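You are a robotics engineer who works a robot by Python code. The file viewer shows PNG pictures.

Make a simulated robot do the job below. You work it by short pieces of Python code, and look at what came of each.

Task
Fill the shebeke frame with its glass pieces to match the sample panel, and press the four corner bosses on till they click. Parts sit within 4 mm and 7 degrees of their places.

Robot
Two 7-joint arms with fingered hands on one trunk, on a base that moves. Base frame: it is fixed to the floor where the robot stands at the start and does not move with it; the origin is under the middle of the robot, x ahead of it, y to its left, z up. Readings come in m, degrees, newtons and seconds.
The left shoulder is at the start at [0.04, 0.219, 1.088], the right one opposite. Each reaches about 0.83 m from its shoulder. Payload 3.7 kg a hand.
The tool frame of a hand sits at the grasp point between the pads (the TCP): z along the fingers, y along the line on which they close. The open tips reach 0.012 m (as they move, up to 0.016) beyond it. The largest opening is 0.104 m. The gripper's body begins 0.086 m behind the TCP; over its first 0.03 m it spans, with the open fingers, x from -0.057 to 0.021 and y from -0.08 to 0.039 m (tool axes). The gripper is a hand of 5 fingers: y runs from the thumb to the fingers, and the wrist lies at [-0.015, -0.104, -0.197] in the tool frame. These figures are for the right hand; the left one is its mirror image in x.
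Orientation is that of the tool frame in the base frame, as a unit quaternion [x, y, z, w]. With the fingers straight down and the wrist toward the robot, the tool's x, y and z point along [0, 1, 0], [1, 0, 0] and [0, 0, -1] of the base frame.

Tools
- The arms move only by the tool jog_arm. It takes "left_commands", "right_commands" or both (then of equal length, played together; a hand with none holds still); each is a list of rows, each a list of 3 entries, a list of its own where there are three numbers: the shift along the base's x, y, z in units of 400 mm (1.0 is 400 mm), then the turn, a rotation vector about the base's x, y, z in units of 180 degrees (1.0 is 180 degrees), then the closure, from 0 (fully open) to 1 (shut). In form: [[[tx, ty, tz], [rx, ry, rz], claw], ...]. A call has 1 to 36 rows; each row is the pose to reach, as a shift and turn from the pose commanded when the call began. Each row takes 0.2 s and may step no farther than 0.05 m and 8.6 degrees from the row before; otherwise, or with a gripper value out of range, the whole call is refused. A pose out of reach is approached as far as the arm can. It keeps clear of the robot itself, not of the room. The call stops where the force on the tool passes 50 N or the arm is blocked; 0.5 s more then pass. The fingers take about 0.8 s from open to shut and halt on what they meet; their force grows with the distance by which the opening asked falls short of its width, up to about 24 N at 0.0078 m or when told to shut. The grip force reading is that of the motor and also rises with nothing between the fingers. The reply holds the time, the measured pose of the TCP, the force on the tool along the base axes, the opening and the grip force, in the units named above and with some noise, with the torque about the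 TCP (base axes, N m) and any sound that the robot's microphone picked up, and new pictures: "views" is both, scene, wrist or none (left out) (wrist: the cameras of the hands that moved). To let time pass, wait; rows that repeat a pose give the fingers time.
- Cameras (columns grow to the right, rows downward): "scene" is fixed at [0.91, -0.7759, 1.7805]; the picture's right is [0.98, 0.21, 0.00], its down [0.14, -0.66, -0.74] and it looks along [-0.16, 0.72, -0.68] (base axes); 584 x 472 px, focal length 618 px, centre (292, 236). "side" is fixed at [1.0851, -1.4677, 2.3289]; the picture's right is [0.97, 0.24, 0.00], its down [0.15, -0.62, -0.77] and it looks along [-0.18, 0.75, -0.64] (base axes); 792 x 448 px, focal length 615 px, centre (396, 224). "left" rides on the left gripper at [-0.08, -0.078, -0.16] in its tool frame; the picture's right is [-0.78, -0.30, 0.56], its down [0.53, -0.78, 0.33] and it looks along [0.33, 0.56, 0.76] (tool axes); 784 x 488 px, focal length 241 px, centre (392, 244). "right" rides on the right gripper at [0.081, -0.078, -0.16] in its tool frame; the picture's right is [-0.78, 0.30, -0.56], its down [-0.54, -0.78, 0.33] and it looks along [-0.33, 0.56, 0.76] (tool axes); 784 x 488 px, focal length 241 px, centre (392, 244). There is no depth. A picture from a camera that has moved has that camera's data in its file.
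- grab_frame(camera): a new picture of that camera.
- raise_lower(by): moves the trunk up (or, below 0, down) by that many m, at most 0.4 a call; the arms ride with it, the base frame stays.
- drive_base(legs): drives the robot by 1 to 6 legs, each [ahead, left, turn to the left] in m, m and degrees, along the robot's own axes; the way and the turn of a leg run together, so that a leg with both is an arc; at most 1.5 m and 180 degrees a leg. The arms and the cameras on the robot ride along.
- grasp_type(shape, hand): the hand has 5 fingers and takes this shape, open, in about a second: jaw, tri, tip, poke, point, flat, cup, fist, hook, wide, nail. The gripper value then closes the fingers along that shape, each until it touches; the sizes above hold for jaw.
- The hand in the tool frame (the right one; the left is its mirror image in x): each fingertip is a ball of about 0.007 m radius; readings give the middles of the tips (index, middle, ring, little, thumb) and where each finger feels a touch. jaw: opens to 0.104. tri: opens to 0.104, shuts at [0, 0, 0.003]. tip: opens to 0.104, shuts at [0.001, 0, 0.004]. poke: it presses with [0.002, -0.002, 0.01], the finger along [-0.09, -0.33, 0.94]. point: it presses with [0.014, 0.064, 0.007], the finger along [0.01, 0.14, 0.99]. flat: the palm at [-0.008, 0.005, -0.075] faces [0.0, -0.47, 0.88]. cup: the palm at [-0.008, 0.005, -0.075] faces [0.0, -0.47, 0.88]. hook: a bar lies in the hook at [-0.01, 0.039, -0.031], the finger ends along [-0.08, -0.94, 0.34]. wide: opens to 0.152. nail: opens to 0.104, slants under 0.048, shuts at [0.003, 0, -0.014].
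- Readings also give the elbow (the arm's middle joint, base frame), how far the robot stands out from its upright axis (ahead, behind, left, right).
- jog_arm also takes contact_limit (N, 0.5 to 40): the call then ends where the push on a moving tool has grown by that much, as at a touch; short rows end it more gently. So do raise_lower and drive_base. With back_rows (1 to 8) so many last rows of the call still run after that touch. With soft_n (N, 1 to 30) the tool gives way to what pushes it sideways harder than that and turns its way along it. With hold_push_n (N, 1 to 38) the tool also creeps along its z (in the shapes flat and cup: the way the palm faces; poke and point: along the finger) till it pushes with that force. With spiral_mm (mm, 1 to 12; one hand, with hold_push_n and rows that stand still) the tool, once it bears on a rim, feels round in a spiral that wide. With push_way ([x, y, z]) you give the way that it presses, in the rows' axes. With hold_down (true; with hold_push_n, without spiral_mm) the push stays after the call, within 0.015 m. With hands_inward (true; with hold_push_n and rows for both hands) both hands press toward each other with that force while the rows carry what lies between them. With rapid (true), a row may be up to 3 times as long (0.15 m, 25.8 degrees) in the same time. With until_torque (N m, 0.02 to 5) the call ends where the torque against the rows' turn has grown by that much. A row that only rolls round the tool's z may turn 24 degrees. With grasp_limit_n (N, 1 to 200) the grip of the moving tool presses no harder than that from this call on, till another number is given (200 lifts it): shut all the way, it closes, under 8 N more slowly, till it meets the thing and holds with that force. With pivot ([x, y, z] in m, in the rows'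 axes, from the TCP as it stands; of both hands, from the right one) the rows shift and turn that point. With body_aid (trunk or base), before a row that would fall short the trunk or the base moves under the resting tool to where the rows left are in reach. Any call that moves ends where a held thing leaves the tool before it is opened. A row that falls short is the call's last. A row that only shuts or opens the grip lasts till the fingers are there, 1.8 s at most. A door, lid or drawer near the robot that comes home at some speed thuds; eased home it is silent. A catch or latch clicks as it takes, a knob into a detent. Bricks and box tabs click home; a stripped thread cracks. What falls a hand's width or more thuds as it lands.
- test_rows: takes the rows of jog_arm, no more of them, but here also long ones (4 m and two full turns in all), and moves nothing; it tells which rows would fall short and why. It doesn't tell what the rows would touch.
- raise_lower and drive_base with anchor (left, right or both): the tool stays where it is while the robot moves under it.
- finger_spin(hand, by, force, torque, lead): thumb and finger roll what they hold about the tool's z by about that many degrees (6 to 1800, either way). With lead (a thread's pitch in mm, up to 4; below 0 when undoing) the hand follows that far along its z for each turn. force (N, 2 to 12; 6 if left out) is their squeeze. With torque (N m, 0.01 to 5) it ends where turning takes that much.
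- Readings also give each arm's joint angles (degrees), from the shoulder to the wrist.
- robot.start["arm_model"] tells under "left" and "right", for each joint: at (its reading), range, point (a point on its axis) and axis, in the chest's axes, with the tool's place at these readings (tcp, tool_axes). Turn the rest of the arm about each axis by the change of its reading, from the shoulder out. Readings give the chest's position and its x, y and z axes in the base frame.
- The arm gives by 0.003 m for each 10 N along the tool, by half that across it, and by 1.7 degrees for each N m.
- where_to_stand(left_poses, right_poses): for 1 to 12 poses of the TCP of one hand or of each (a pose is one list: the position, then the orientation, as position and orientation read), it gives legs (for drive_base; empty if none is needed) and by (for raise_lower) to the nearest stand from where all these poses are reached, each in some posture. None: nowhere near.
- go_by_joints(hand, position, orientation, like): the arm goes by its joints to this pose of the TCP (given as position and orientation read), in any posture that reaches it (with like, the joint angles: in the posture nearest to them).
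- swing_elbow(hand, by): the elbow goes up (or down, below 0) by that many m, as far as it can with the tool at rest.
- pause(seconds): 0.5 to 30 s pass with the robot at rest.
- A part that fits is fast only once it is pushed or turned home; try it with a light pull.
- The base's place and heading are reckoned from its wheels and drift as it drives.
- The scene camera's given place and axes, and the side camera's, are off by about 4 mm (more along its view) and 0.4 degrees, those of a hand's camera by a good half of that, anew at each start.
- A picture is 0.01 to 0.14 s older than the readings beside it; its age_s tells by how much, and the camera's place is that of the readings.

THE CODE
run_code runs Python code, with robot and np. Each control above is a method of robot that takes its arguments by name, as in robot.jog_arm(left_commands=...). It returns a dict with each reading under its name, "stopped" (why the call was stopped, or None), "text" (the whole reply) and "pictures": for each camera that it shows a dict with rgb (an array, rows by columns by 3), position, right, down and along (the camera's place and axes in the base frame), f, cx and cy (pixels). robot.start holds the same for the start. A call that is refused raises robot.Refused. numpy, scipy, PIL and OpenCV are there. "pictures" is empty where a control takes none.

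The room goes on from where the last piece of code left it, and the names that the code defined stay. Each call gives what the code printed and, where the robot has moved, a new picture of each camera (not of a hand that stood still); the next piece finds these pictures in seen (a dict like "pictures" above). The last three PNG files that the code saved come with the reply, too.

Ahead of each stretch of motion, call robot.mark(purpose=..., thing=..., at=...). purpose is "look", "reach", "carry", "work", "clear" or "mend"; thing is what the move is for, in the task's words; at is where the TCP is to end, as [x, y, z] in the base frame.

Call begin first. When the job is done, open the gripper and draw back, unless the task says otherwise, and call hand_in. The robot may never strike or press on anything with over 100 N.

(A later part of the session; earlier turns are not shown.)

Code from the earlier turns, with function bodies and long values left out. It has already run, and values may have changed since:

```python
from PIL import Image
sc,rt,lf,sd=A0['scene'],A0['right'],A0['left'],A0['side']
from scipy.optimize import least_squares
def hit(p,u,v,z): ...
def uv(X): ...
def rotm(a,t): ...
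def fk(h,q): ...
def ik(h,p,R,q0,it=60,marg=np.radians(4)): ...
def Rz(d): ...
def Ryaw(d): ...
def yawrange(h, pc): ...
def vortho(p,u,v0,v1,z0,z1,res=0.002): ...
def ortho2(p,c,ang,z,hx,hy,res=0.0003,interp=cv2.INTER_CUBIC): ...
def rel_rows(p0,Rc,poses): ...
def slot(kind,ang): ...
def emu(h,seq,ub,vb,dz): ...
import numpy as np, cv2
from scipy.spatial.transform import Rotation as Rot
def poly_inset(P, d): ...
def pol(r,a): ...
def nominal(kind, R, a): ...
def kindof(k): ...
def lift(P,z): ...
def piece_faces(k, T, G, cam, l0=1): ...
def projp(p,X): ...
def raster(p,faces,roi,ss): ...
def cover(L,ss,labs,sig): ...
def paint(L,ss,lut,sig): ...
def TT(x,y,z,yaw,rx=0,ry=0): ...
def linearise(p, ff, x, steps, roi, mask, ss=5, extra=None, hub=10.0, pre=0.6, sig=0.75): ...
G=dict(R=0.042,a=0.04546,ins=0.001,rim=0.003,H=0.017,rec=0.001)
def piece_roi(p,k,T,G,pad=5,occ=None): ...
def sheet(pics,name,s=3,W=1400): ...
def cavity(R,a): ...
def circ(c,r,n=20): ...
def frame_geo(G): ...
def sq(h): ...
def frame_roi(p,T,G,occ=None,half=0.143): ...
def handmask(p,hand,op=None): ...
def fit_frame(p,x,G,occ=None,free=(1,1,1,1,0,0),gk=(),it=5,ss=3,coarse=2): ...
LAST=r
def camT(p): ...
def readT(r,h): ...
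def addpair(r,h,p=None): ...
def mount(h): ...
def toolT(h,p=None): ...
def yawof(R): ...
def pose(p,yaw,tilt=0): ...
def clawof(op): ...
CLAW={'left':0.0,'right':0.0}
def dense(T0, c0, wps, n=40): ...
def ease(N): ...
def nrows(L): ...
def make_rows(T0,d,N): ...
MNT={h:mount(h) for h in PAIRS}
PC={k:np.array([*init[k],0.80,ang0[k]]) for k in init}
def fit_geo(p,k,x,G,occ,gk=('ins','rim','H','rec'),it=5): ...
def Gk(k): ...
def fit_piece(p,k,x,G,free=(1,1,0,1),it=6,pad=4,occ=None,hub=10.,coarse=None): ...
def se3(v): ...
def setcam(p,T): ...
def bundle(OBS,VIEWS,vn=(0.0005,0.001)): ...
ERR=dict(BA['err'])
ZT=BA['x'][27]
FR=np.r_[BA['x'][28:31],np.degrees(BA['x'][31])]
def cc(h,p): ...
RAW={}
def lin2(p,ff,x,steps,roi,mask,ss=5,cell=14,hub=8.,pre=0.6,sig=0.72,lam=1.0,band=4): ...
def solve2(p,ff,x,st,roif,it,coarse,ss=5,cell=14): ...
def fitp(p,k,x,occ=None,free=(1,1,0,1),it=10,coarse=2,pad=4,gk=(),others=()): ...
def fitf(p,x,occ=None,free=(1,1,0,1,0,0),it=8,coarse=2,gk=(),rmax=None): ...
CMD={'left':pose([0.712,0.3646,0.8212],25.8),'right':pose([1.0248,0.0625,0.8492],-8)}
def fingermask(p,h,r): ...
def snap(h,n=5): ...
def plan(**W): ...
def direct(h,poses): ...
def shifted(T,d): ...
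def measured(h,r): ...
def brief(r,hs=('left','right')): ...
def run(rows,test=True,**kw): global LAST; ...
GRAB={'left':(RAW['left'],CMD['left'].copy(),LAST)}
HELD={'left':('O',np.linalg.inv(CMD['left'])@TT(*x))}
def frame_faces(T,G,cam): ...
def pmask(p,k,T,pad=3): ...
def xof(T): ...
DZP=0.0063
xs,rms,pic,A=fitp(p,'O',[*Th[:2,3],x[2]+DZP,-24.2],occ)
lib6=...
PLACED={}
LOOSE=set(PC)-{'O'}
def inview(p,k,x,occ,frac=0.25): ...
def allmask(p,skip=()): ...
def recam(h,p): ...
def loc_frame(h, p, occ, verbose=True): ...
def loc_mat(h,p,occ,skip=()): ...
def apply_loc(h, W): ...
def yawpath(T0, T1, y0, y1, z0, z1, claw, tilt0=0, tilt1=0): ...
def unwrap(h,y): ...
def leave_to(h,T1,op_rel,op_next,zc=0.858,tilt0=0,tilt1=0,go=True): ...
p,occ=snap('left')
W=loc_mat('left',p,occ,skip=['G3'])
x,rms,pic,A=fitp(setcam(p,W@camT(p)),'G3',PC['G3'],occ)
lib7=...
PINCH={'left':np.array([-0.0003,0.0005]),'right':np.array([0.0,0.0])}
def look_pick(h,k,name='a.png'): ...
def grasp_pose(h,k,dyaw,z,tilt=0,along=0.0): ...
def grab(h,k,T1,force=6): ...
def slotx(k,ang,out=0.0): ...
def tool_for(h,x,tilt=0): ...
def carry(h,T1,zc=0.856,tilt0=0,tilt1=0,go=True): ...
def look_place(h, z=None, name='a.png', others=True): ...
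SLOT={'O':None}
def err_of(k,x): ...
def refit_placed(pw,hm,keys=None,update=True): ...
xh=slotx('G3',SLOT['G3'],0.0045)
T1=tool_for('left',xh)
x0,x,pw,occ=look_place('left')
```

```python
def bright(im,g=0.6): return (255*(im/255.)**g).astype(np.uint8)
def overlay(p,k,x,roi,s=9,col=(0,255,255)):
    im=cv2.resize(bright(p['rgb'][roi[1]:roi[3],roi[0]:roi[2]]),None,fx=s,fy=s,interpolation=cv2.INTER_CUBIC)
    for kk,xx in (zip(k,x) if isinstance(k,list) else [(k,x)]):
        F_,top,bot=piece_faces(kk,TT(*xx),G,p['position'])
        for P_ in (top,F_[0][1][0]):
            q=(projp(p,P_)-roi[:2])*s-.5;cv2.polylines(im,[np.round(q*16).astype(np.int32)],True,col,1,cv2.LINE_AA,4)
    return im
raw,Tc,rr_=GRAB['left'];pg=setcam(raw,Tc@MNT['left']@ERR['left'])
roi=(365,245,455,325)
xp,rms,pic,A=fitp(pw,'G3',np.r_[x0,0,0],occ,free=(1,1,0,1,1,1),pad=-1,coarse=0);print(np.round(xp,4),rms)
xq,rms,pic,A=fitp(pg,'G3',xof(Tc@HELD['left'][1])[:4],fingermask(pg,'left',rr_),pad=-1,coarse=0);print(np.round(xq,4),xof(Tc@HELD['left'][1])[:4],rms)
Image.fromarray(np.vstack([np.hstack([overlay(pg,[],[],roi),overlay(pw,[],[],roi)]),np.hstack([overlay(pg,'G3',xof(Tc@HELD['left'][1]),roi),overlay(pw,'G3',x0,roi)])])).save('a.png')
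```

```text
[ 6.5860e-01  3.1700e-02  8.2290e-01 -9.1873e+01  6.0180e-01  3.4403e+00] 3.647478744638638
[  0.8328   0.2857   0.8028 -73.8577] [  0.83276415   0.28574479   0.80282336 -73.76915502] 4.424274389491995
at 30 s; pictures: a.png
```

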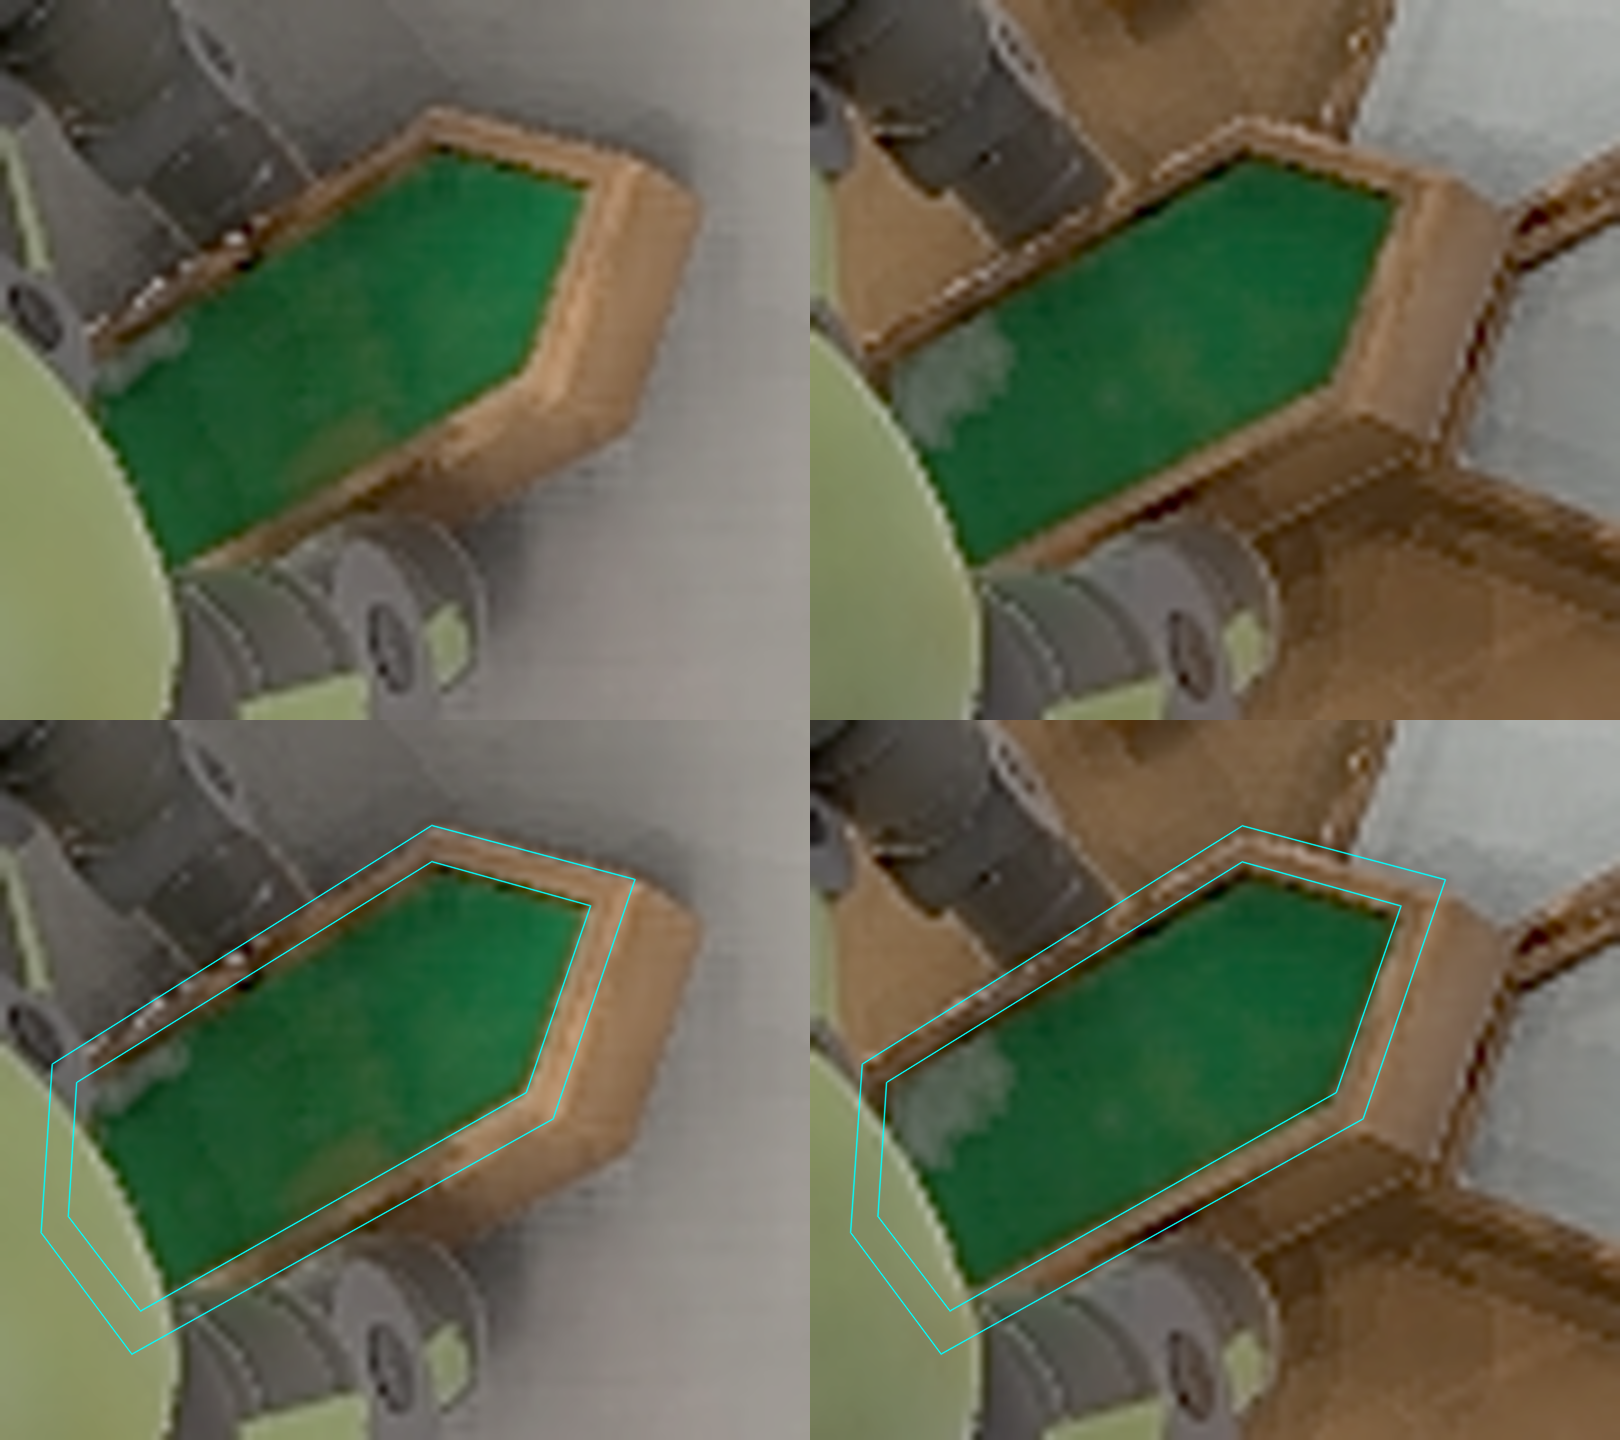

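```python
lib8=r'''
def fit_held(h,pw,occ,x0):
    k=HELD[h][0];x0=np.array(x0,float)
    # the piece can only tip about the pinch line; free: x, y, yaw, tip
    T0=TT(*x0);ax=(CMD[h][:3,:3]@[0,1,0]);piv=x0[:3]-[0,0,GD[h]]
    def Tof(v):
        R=Rz(v[2])@rotm(ax,np.radians(v[3]));T=np.eye(4);T[:3,:3]=R@T0[:3,:3];T[:3,3]=piv+[v[0],v[1],0]+R@(x0[:3]-piv);return T
    st=np.array([.0003,.0003,.6,1.0])
    v,rms,pic,A=solve2(pw,lambda v:piece_faces(k,Tof(v),G,pw['position'])[0],np.array([0,0,0,TIP.get(h,0.)]),st,lambda v:piece_roi(pw,k,Tof(v),G,-1,occ),14,1)
    TIP[h]=v[3]
    return x0+[v[0],v[1],0,v[2]],Tof(v),v,rms,pic
GD={'left':0.004,'right':0.004};TIP={}
def look_place(h,z=None,name='a.png',others=True):
    p,occ=snap(h,8);W,picf=loc_frame(h,p,occ);pw=setcam(p,W@camT(p));Tw=apply_loc(h,W);k=HELD[h][0]
    x0=xof(Tw@HELD[h][1])[:4]
    if z is not None: x0[2]=z
    x,T,v,rms,pic=fit_held(h,pw,occ,x0);pics=[pic]
    top=piece_faces(k,T,G,pw['position']);low=top[2][:,2].min()
    print('  held',k,'out/left/turn',err_of(k,x),'above seat %.1f'%((x[2]-FR[2]-DZP)*1000),'lowest over white %.1f'%((low-FR[2])*1000),'| vs grasp',np.round(v[:2]*1000,2),np.round(v[2:],2),'rms %.1f'%rms)
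    hm=occ|pmask(pw,k,T,2)
    if others: refit_placed(pw,hm)
    q=projp(pw,x[:3])[0].astype(int);roi=(q[0]-75,q[1]-60,q[0]+75,q[1]+75)
    Image.fromarray(np.hstack([overlay(pw,[],[],roi,5),overlay(pw,[k]+list(PLACED),[xof(T)]+list(PLACED.values()),roi,5)])).save(name)
    return x,pw,occ
def move_piece(h,x,xt,gain=1.0):
    # tool pose that brings the held piece from x to xt
    m={'S':45,'D':180,'P':360}[kindof(HELD[h][0])];dy=((xt[3]-x[3]+m/2)%m-m/2)*gain
    T=CMD[h].copy();R=Rz(dy);T[:3,:3]=R@T[:3,:3];d=np.array(xt[:3])-x[:3];d[:2]*=gain
    T[:3,3]=x[:3]+d+R@(T[:3,3]-x[:3]);return T
def lower(h,T1,extra=0.003,lim=2.0):
    # T1: tool pose with the piece seated. correct sideways first, then go down to the touch
    T0=CMD[h].copy();d=T0[2,3]-T1[2,3];zs=[d-0.0005];z=d-0.0005
    while z>-extra:
        z-=0.003 if z>0.0055 else (0.0015 if z>0.002 else 0.001);zs.append(z)
    r=run(direct(h,[(shifted(T1,[0,0,z]),CLAW[h]) for z in zs]),contact_limit=lim)
    if r is not None and r['stopped']: CMD[h]=shifted(T1,[0,0,CMD[h][2,3]-T1[2,3]])
    return r
'''
open('lib8.py','w').write(lib8);exec(lib8)
x,T,v,rms,pic=fit_held('left',pw,occ,x0);print(err_of('G3',x),v,rms)
xt=slotx('G3',SLOT['G3'],0.0003);xt[2]=x[2]-0.0005
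T1=move_piece('left',x,xt);T0=CMD['left']
r=run(direct('left',[(shifted(T1,(T0[:3,3]-T1[:3,3])*f),1) for f in (0.4,0)]))
x,pw,occ=look_place('left')
```

```text
[4.56 1.08 0.26] [ 2.46041875e-04  1.00972392e-03 -2.01654287e-01  3.41842268e+00] 3.6306328566976243
t 30.7 stopped None chest z 1.1649
  left cmd [0.6536 0.0372 0.8217] yaw -0.8 read-cmd [2.9 1.8 1.2] cam-cmd [ 1.7  1.1 -0.1] [ 0.01 -0.08 -0.36]
     F [-0.2, -0.1, -0.4] open 0.0259 grip 5.8 idx [0.0001 0.021  0.0042] thumb [-0.0007 -0.019   0.0032] q [38.8, 14.4, -77.0, 122.9, 9.1, -97.1, 63.1] elb [0.4568, 0.3154, 0.9177]
  > left_touch: [[-0.0004, 0.0158, 0.0031], -, -, -, [0.0001, -0.0139, 0.0034]]
  frame seen off by [-0.17 -0.19  0.46] [0.26 0.11 0.12] rms 4.8
  held G3 out/left/turn [ 0.76 -0.24  0.48] above seat 11.1 lowest over white 2.3 | vs grasp [0.16 0.34] [0.54 1.4 ] rms 3.4
at 31 s; pictures: scene, left, side, a.png
```

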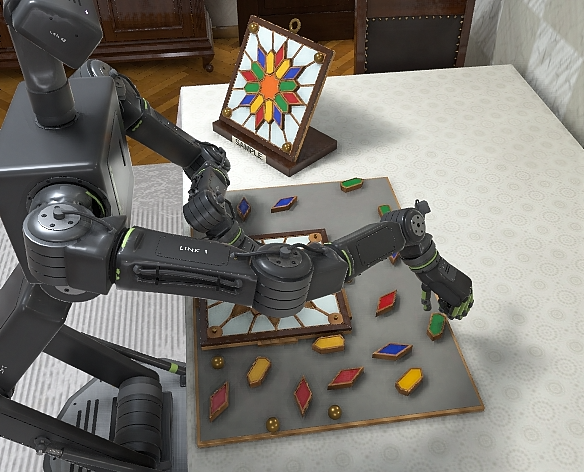

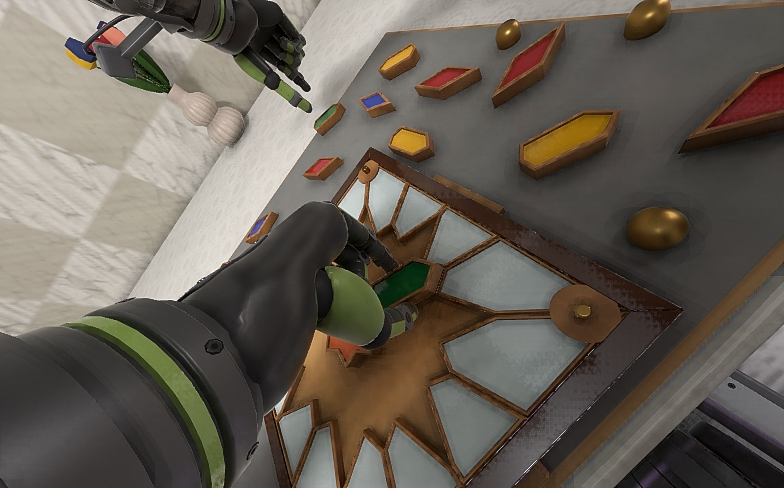

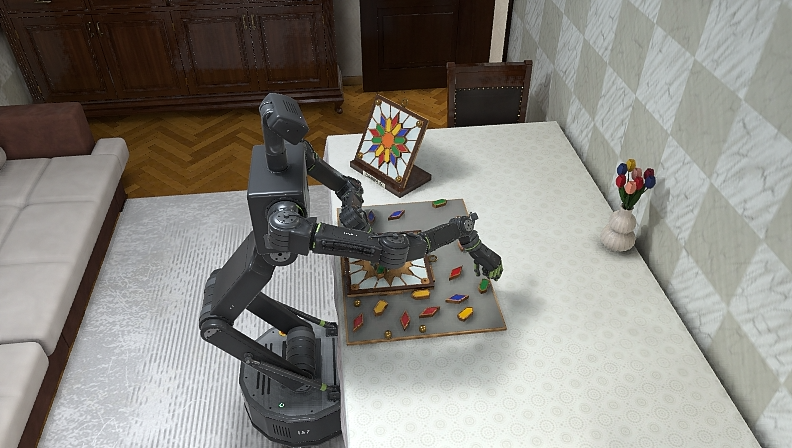

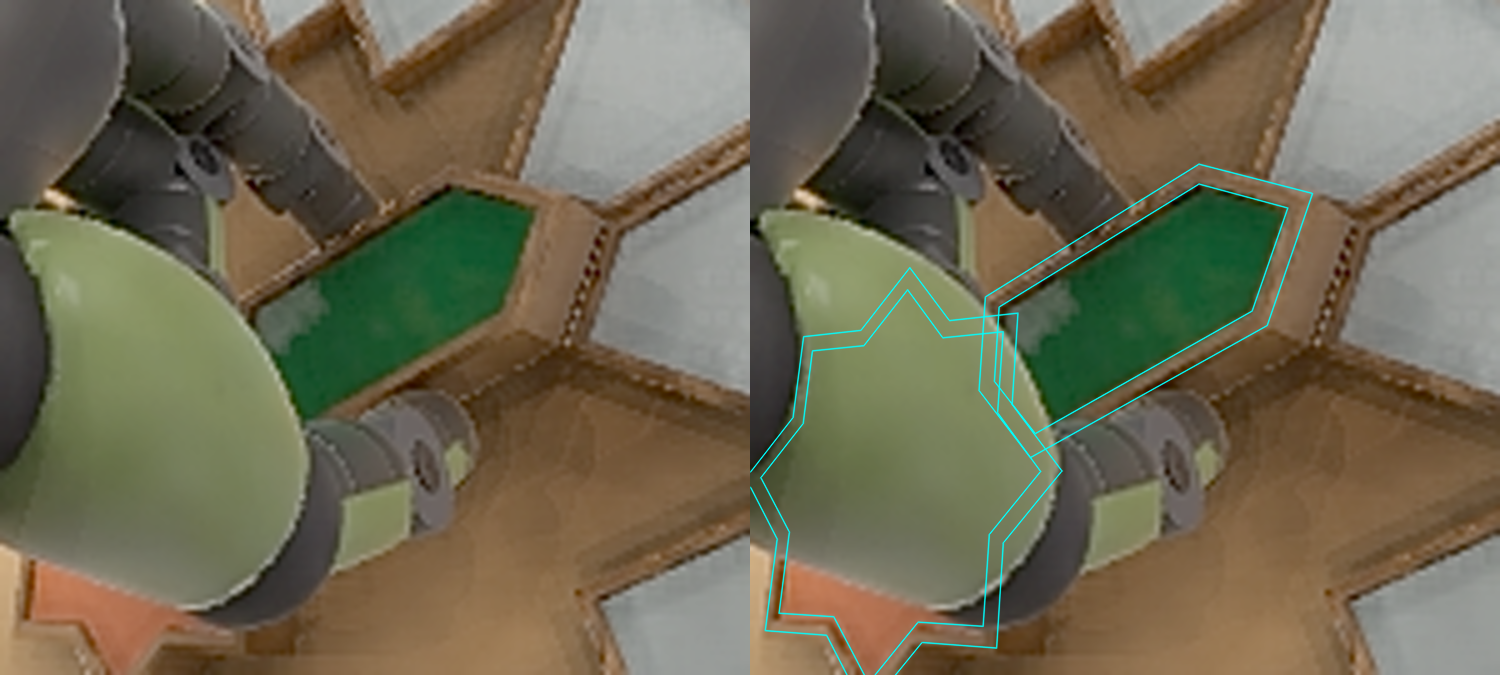

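```python
xt=slotx('G3',SLOT['G3'],-0.0001)
r=lower('left',move_piece('left',x,xt))
x,pw,occ=look_place('left')
```

```text
t 32.8 stopped stopped in row 8 (left hand): the force on the tool changed by as much as was asked; the commanded pose now lies on the row's line, as far along as the tool got chest z 1.1645
  left cmd [0.6551 0.0401 0.8134] yaw -1.5 read-cmd [ 0.5 -0.1  0.7] cam-cmd [-0.5  0.1 -0.7] [-0.03  0.   -0.07]
     F [0.6, 1.4, 0.2] open 0.026 grip 5.7 idx [0.0001 0.021  0.0042] thumb [-0.0007 -0.019   0.0032] q [38.8, 15.1, -78.2, 122.0, 8.8, -95.0, 63.5] elb [0.4533, 0.3196, 0.919]
  > left_touch: [[-0.0001, 0.0156, 0.0043], -, -, -, [-0.0002, -0.0146, 0.0027]]
  > stopped in row 8 (left hand): the force on the tool changed by as much as was asked; the commanded pose now lies on the row's line, as far along as the tool got
  frame seen off by [ 0.31 -0.17  1.89] [0.04 0.18 0.09] rms 4.8
  held G3 out/left/turn [-0.63 -0.27  1.25] above seat 1.5 lowest over white -7.6 | vs grasp [0.29 0.7 ] [1.83 1.94] rms 3.7
at 33 s; pictures: scene, left, side, a.png
```

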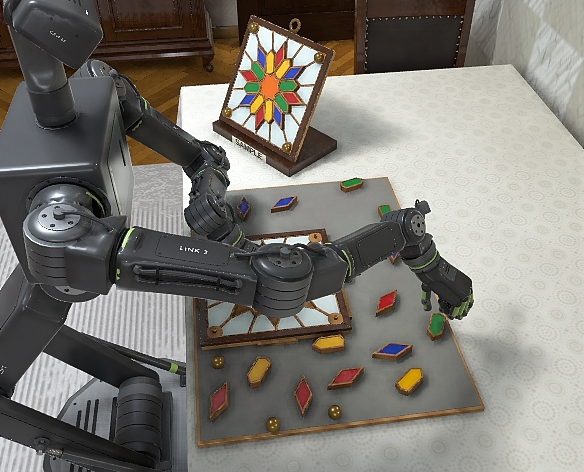

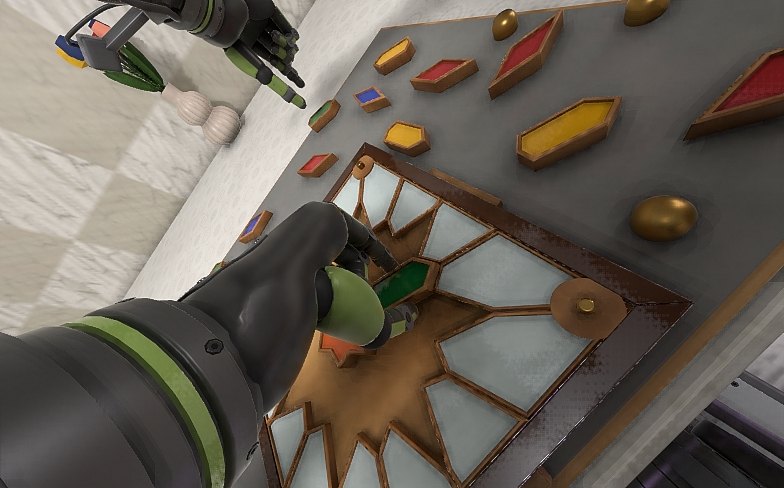

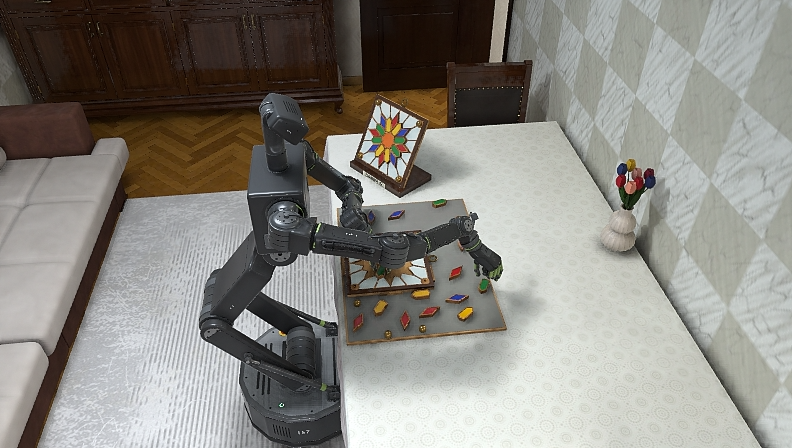

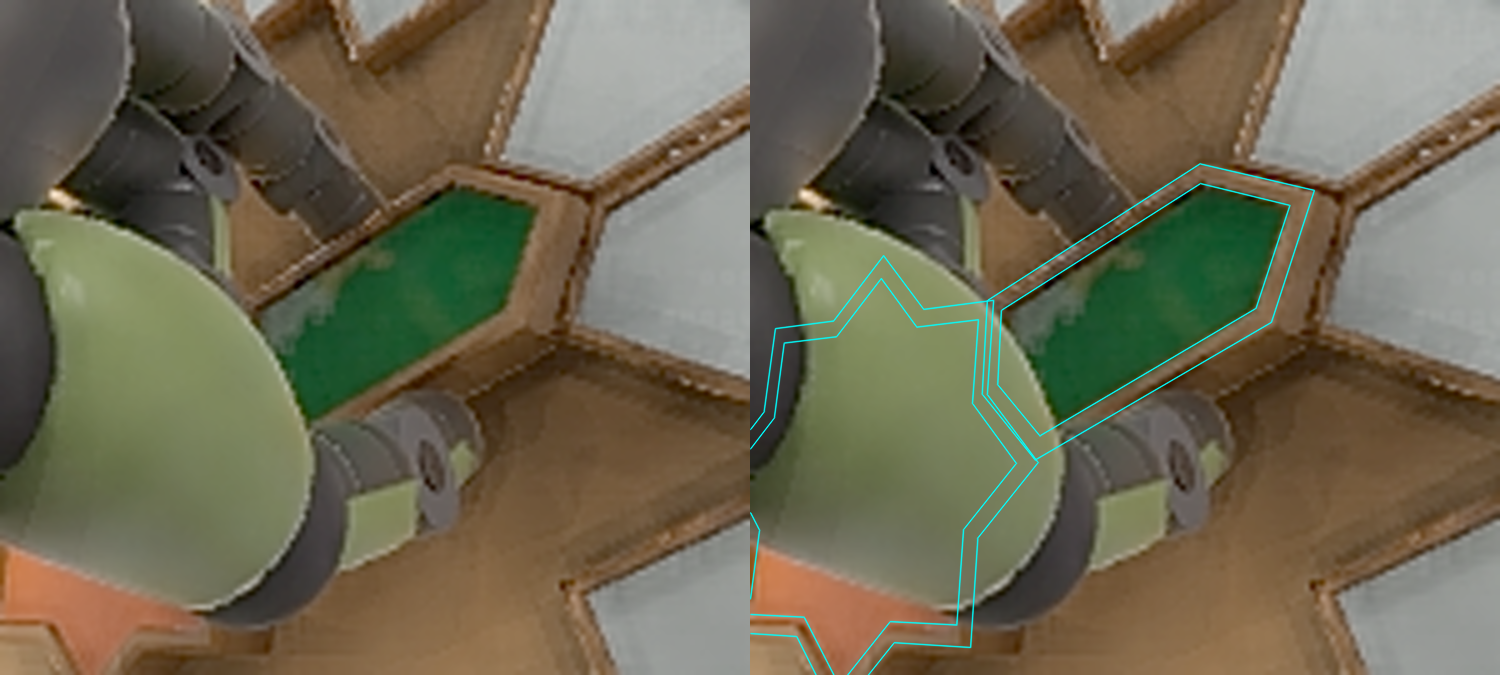

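```python
def seated(h,pw,occ,x):
    k=HELD[h][0];xs,rms,pic,A=fitp(pw,k,[x[0],x[1],FR[2]+DZP,x[3]],occ,pad=-1,coarse=0,it=12)
    print('  as seated',err_of(k,xs),'rms %.1f'%rms);return xs
xs=seated('left',pw,occ,x);PLACED['G3']=xs
T1=pose([*PC['G2'][:2],0.826],PC['G2'][3]+90)
robot.mark(purpose='clear',thing='green petal glass piece',at=[float(v) for v in T1[:3,3]])
r=leave_to('left',T1,0.036,0.043)
look_pick('left','G2')
p,occ=snap('right');print('right');look_pick('right','G4','b.png')
```

```text
as seated [-0.66  0.48 -0.02] rms 3.8
t 37.6 stopped None chest z 1.1652
  left cmd [0.8832 0.3861 0.826 ] yaw 23.9 read-cmd [0.1 1.2 1.3] cam-cmd [-0.4  2.4  0.4] [ 0.3  -0.1   0.04]
     F [0.0, -0.2, -0.5] open 0.0407 grip 0.1 idx [0.     0.0278 0.0042] thumb [ 0.0002 -0.0289  0.0036] q [56.1, 23.8, -51.7, 65.2, 30.8, -64.3, 36.9] elb [0.4883, 0.3846, 1.0006]
  by ['B1', 'G1'] hand is off by [ 0.87  0.86 -0.59] [-0.01 -0.01  0.02] res 0.03
   G2 [  0.8831   0.3863   0.8028 -67.3136] moved [-0.1  0.2] -1.2 rms 4.0
right
  by ['R1', 'B2', 'Y1'] hand is off by [ 0.63 -0.98 -0.81] [ 0.02 -0.01  0.1 ] res 0.1
   G4 [ 1.01880e+00  6.13000e-02  8.02800e-01 -9.78279e+01] moved [-0.1  0.4] -0.3 rms 5.1
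at 38 s; pictures: scene, left, side, a.png, b.png
```

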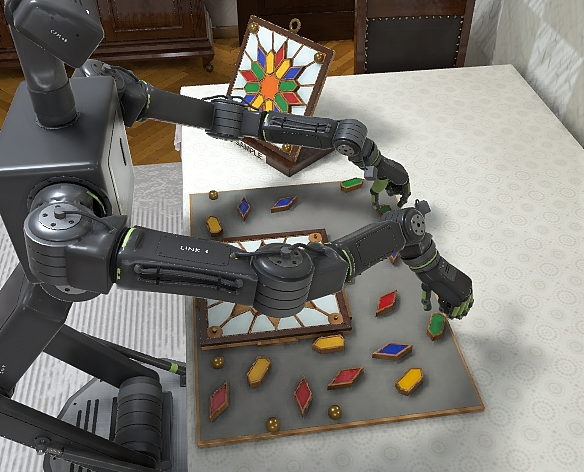

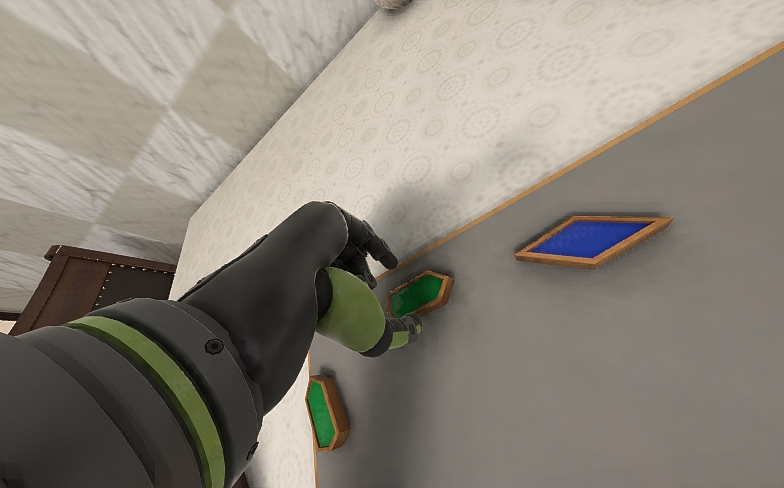

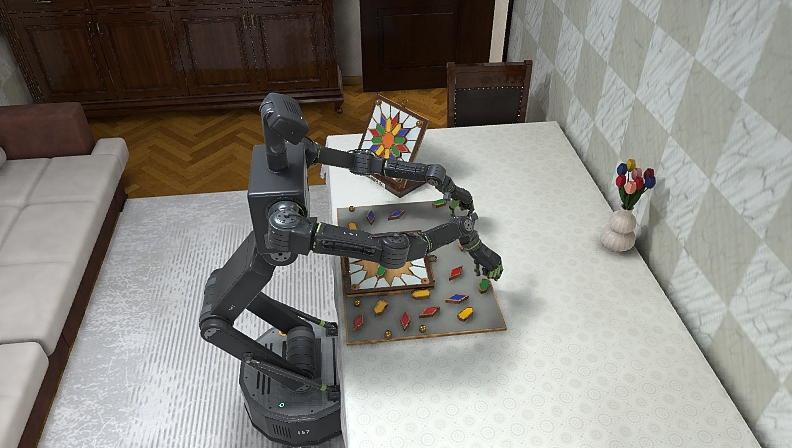

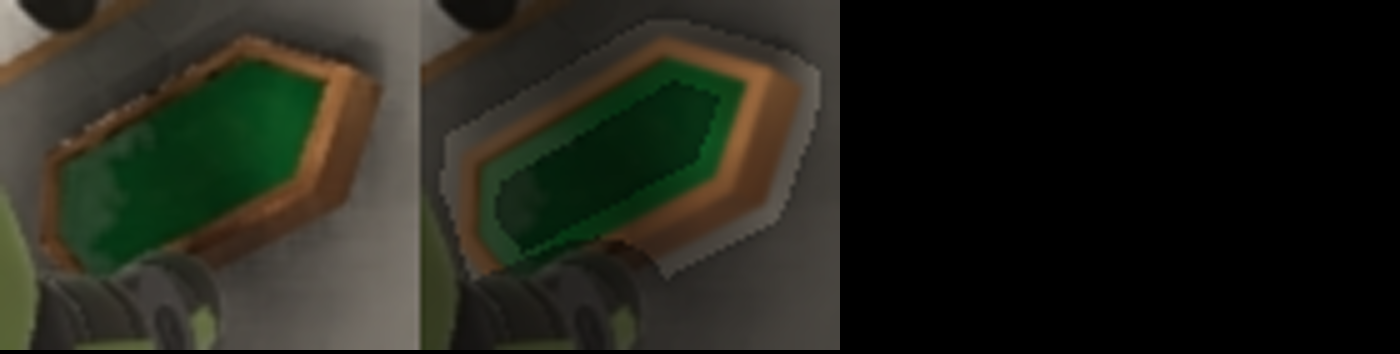

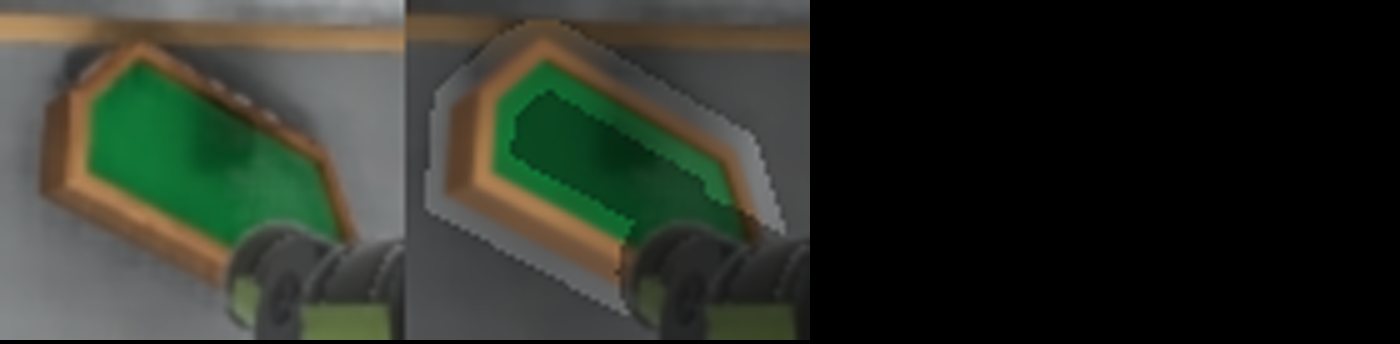

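```python
p,occ=snap('right')
a=ortho2(p,PC['G4'][:2],PC['G4'][3]+90,0.789,0.06,0.07,0.0002)
b=cv2.resize(p['rgb'][235:300,60:200],None,fx=5,fy=5,interpolation=cv2.INTER_CUBIC)
b=np.vstack([b,cv2.resize(sc['rgb'][385:440,410:510],None,fx=7,fy=5,interpolation=cv2.INTER_CUBIC)])
Image.fromarray(np.hstack([a,b])).save('a.png')
T1=grasp_pose('right','G4',90,0.8022);print(T1[:3,3],CMD['right'][:3,3],LAST['right_fingertips'])
```

```text
[1.01882984 0.06130111 0.8022    ] [1.02543426 0.06152286 0.84839269] [[0.0005, 0.0294, 0.0031], [-0.009, -0.0032, -0.048], [-0.025, -0.0073, -0.0548], [-0.0367, -0.0081, -0.0613], [0.0, -0.0308, 0.002]]
at 38 s; pictures: a.png
```

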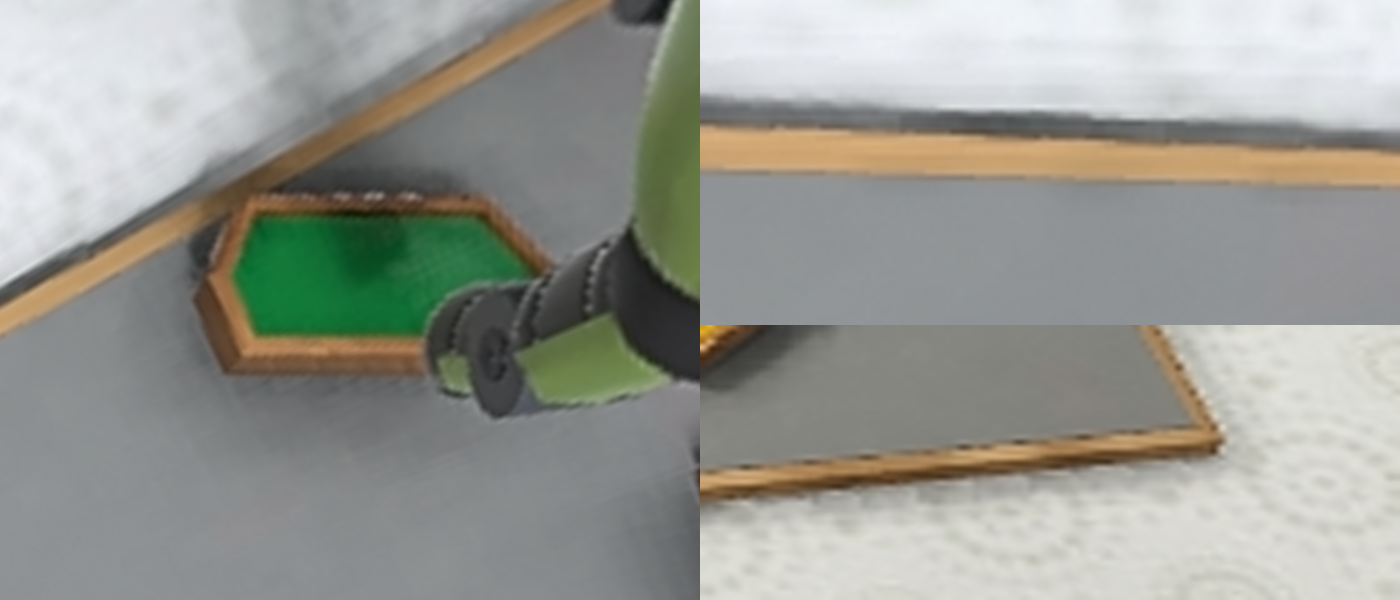

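```python
robot.mark(purpose='reach',thing='green petal glass piece',at=[float(v) for v in T1[:3,3]])
T0=CMD['right'];c=CLAW['right']
zs=[0.835,0.822,0.812,0.807,0.8045,0.803,0.802,0.801,0.800,0.799,0.798,0.797,0.796,0.795]
r=run(direct('right',[(shifted(T1,[0,0,z-T1[2,3]]),c) for z in zs]),contact_limit=2.0)
CMD['right']=shifted(T1,[0,0,CMD['right'][2,3]-T1[2,3]])
look_pick('right','G4');print(CMD['right'][:3,3])
```

```text
t 40.9 stopped stopped in row 9 (right hand): the force on the tool changed by as much as was asked; the commanded pose now lies on the row's line, as far along as the tool got chest z 1.1652
  right cmd [1.0187 0.0606 0.8036] yaw -7.9 read-cmd [0.1 0.5 0.5] cam-cmd [-0.1 -0.5 -0.5] [-0.05 -0.02 -0.06]
     F [-0.2, -0.1, 0.7] open 0.0461 grip 0.1 idx [0.0005 0.0294 0.0031] thumb [ 0.     -0.0308  0.002 ] q [76.5, 13.2, -98.4, 49.3, -131.4, 61.7, -99.1] elb [0.7432, -0.1649, 1.0833]
  > stopped in row 9 (right hand): the force on the tool changed by as much as was asked; the commanded pose now lies on the row's line, as far along as the tool got
  by ['B2'] hand is off by [-0.43  1.96 -0.3 ] [ 0.   -0.   -0.02] res 0.02
   G4 [ 1.01980e+00  6.24000e-02  8.02800e-01 -9.77526e+01] moved [0.9 1.1] 0.1 rms 5.1
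[1.01839521 0.06326494 0.8032824 ]
at 41 s; pictures: scene, right, side, a.png
```

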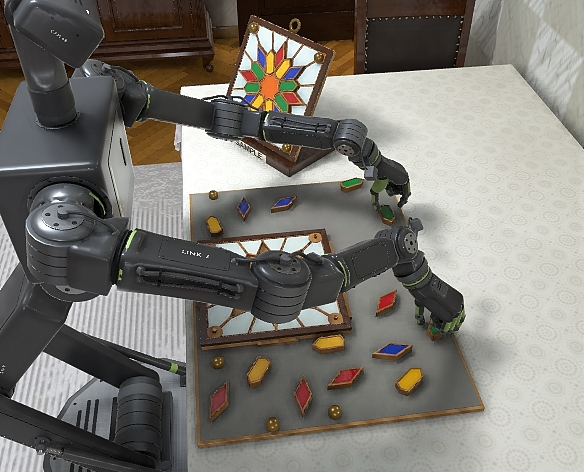

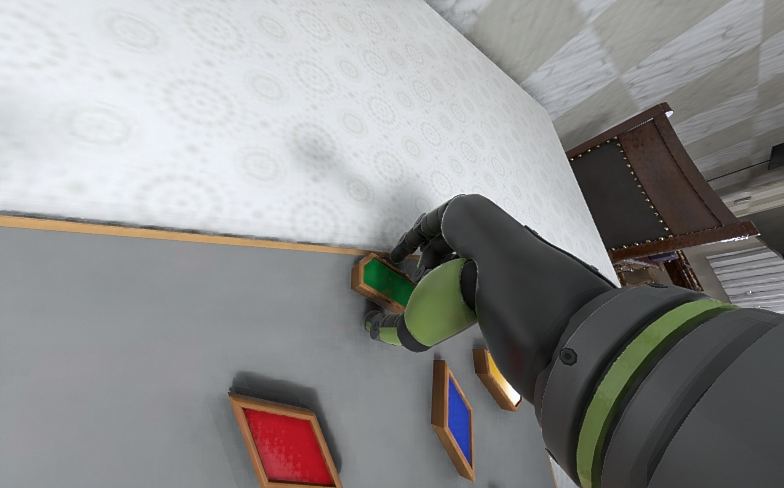

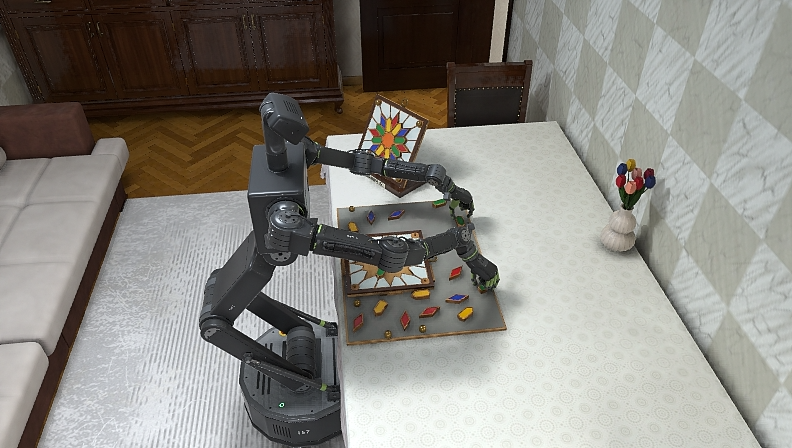

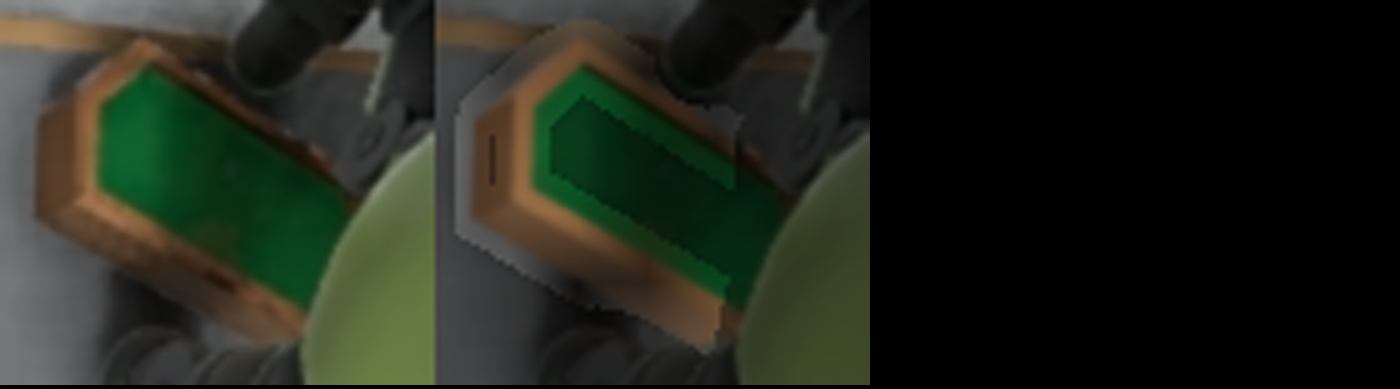

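```python
def inview(p,k,x,occ,frac=0.45):
    F_,top,bot=piece_faces(k,TT(*x),G,p['position'])
    if ((top-p['position'])@p['along']).min()<0.04: return False
    q=projp(p,top);area=abs(cv2.contourArea(q.astype(np.float32)));Hh,Ww=p['rgb'].shape[:2]
    if q[:,0].max()<0 or q[:,1].max()<0 or q[:,0].min()>Ww or q[:,1].min()>Hh: return False
    m=raster(p,[(1,[top])],(0,0,Ww,Hh),1)>0
    return (m&~occ).sum()>(1-frac)*area and area>120
PC['G4']=np.array([1.0188,0.0613,ZT,-97.8])
p,occ=snap('right',8);W=loc_mat('right',p,occ);apply_loc('right',W);print(CMD['right'][:3,3])
ZTOUCH={'left':0.8007-0.0039,'right':CMD['right'][2,3]-0.0031};print(ZTOUCH)
```

```text
by ['R1', 'G4', 'B2'] hand is off by [-0.25 -1.85 -1.51] [ 0.04 -0.03  0.06] res 0.21
[1.01814527 0.061414   0.80176802]
{'left': 0.7968, 'right': np.float64(0.7986680192254292)}
at 41 s; pictures: none, as the robot has not moved
```

```python
ZG={'left':0.8022,'right':0.8032}
def grab(h,k,T1,force=6,steps=(0.72,0.36,0.1,0)):
    T0=CMD[h];c=CLAW[h];dz=T0[2,3]-T1[2,3]
    ps=[(shifted(T1,[0,0,dz*f]),c) for f in steps]+[(T1,1.0)]
    r=run(direct(h,ps),grasp_limit_n=force,**({'contact_limit':5} if dz>0.003 else {}))
    if r is None or r['stopped']: return False
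    return in_hand(h,k)
def in_hand(h,k):
    LOOSE.discard(k);TIP[h]=0.
    p,occ=snap(h,8);W=loc_mat(h,p,occ);pw=setcam(p,W@camT(p))
    x,rms,pic,A=fitp(pw,k,PC[k],occ,coarse=3);apply_loc(h,W);sheet([pic],'a.png',5)
    HELD[h]=(k,np.linalg.inv(camT(pw)@np.linalg.inv(MNT[h]@ERR[h]))@TT(*x));GRAB[h]=(RAW[h],CMD[h].copy(),LAST)
    print('  held',k,'shift on closing',np.round((x[:2]-PC[k][:2])*1000,2),round(x[3]-PC[k][3],2),'in tool',np.round(HELD[h][1][:3,3]*1000,2),'rms %.1f'%rms)
    return True
T1=grasp_pose('right','G4',90,ZG['right'])
grab('right','G4',T1,steps=(0,))
```

```text
t 43.4 stopped None chest z 1.1652
  right cmd [1.0188 0.0613 0.8032] yaw -7.8 read-cmd [ 0.1 -0.6  1.4] cam-cmd [-0.4  0.3 -0.6] [-0.1   0.03 -0.15]
     F [-0.8, 0.0, 0.6] open 0.0287 grip 6.3 idx [0.     0.0214 0.0041] thumb [ 0.0007 -0.0201  0.0015] q [76.5, 13.4, -98.4, 49.5, -131.4, 61.7, -99.0] elb [0.7427, -0.1635, 1.0829]
  > right_touch: [[-0.0001, 0.016, 0.0038], -, -, -, [-0.0004, -0.0138, 0.0018]]
  by ['R1', 'B2'] hand is off by [-0.17 -0.02 -1.05] [ 0.02 -0.01  0.06] res 0.08
  held G4 shift on closing [ 2.05 -1.17] 0.72 in tool [-0.84  2.36 -0.68] rms 5.8
at 43 s; pictures: scene, right, side, a.png
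```

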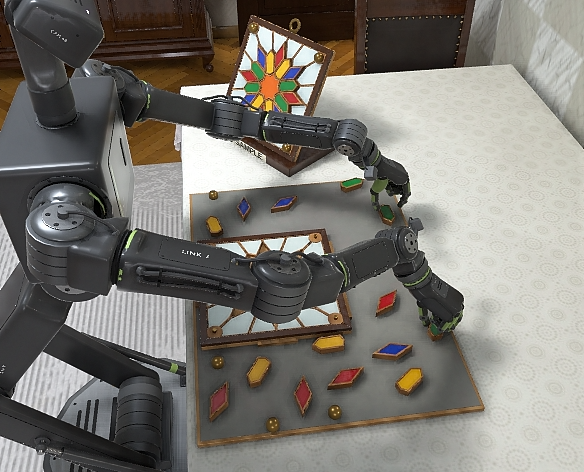

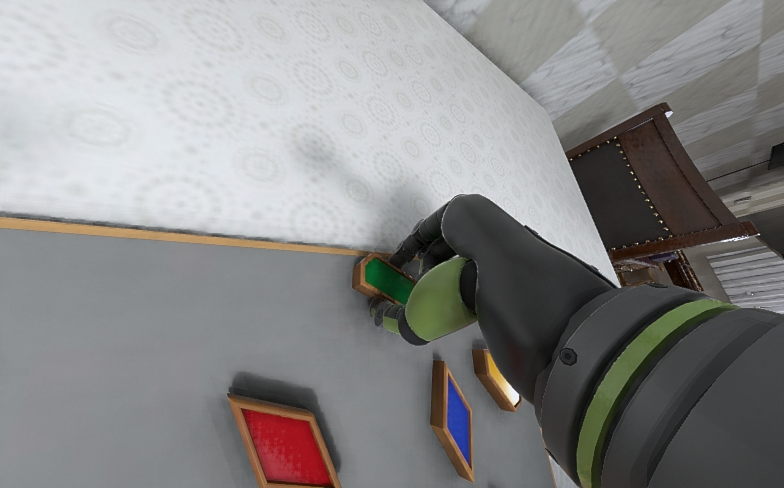

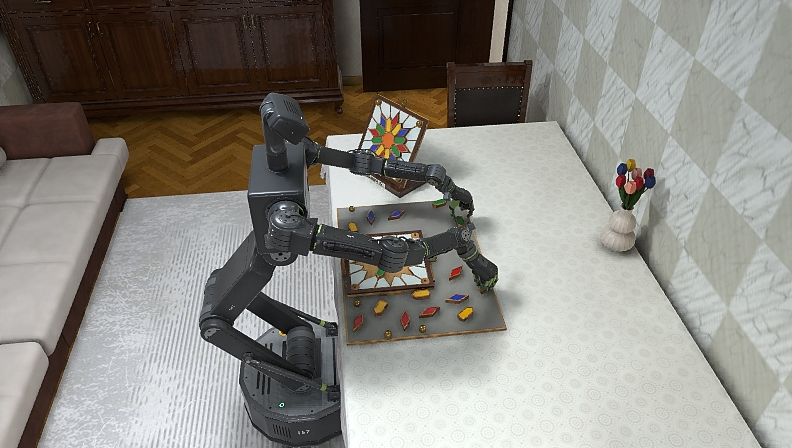

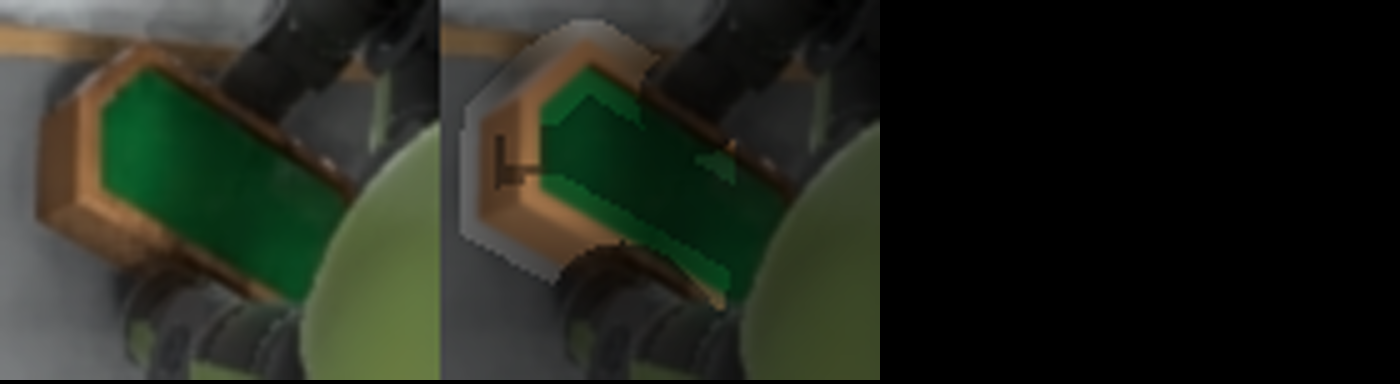

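```python
PINCH['right']=np.array([0.0,0.002])
NAME={'G':'green petal glass piece','Y':'yellow petal glass piece','R':'red diamond glass piece','B':'blue diamond glass piece','b':'corner boss','O':'orange star glass piece'}
def fl3(T): return [round(float(v),4) for v in T[:3,3]]
def carry_petal(h,k,ang,**kw):
    SLOT[k]=ang;xh=slotx(k,ang,0.0045);xh[2]+=0.0105
    T1=tool_for(h,xh,kw.get('tilt1',0));print('to',fl3(T1),yawof(T1[:3,:3]))
    robot.mark(purpose='carry',thing=NAME[k[0]],at=fl3(tool_for(h,slotx(k,ang))))
    r=carry(h,T1,**kw)
    if r is None: return None
    return look_place(h)
def slide(h,x,out=0.0003,above=0.0105):
    k=HELD[h][0];xt=slotx(k,SLOT[k],out);xt[2]+=above
    T1=move_piece(h,x,xt);T0=CMD[h]
    r=run(direct(h,[(shifted(T1,(T0[:3,3]-T1[:3,3])*f),1) for f in (0.4,0)]))
    return look_place(h)
x,pw,occ=carry_petal('right','G4',-67.5)
```

```text
to [0.703, 0.0491, 0.8207] 42.47398405004204
t 46.7 stopped None chest z 1.1669
  right cmd [0.703  0.0491 0.8207] yaw 42.5 read-cmd [-1.3 -0.3  2.6] cam-cmd [-2.6 -0.7  3.8] [-0.02 -0.23 -0.16]
     F [0.1, -0.3, -0.2] open 0.0286 grip 5.8 idx [0.     0.0214 0.0041] thumb [ 0.0007 -0.0201  0.0015] q [76.2, 36.8, -108.3, 128.1, -154.0, 70.0, -94.7] elb [0.7389, -0.2955, 1.0878]
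  > right_touch: [[0.0003, 0.0163, 0.004], -, -, -, [-0.0004, -0.0139, 0.0029]]
  frame seen off by [ 2.3   0.37 -1.09] [0.26 0.16 0.3 ] rms 6.6
  held G4 out/left/turn [ 3.42 -2.25 -1.3 ] above seat 11.9 lowest over white 2.9 | vs grasp [ 0.25 -0.19] [-1.03 -1.95] rms 5.6
   laid O out/left/turn [0.08 1.02 0.14] was [ 0.09  0.22 -0.43] rms 5.8
   laid G3 out/left/turn [0.03 0.02 0.45] was [-0.66  0.48 -0.02] rms 5.7
at 47 s; pictures: scene, right, side, a.png
```

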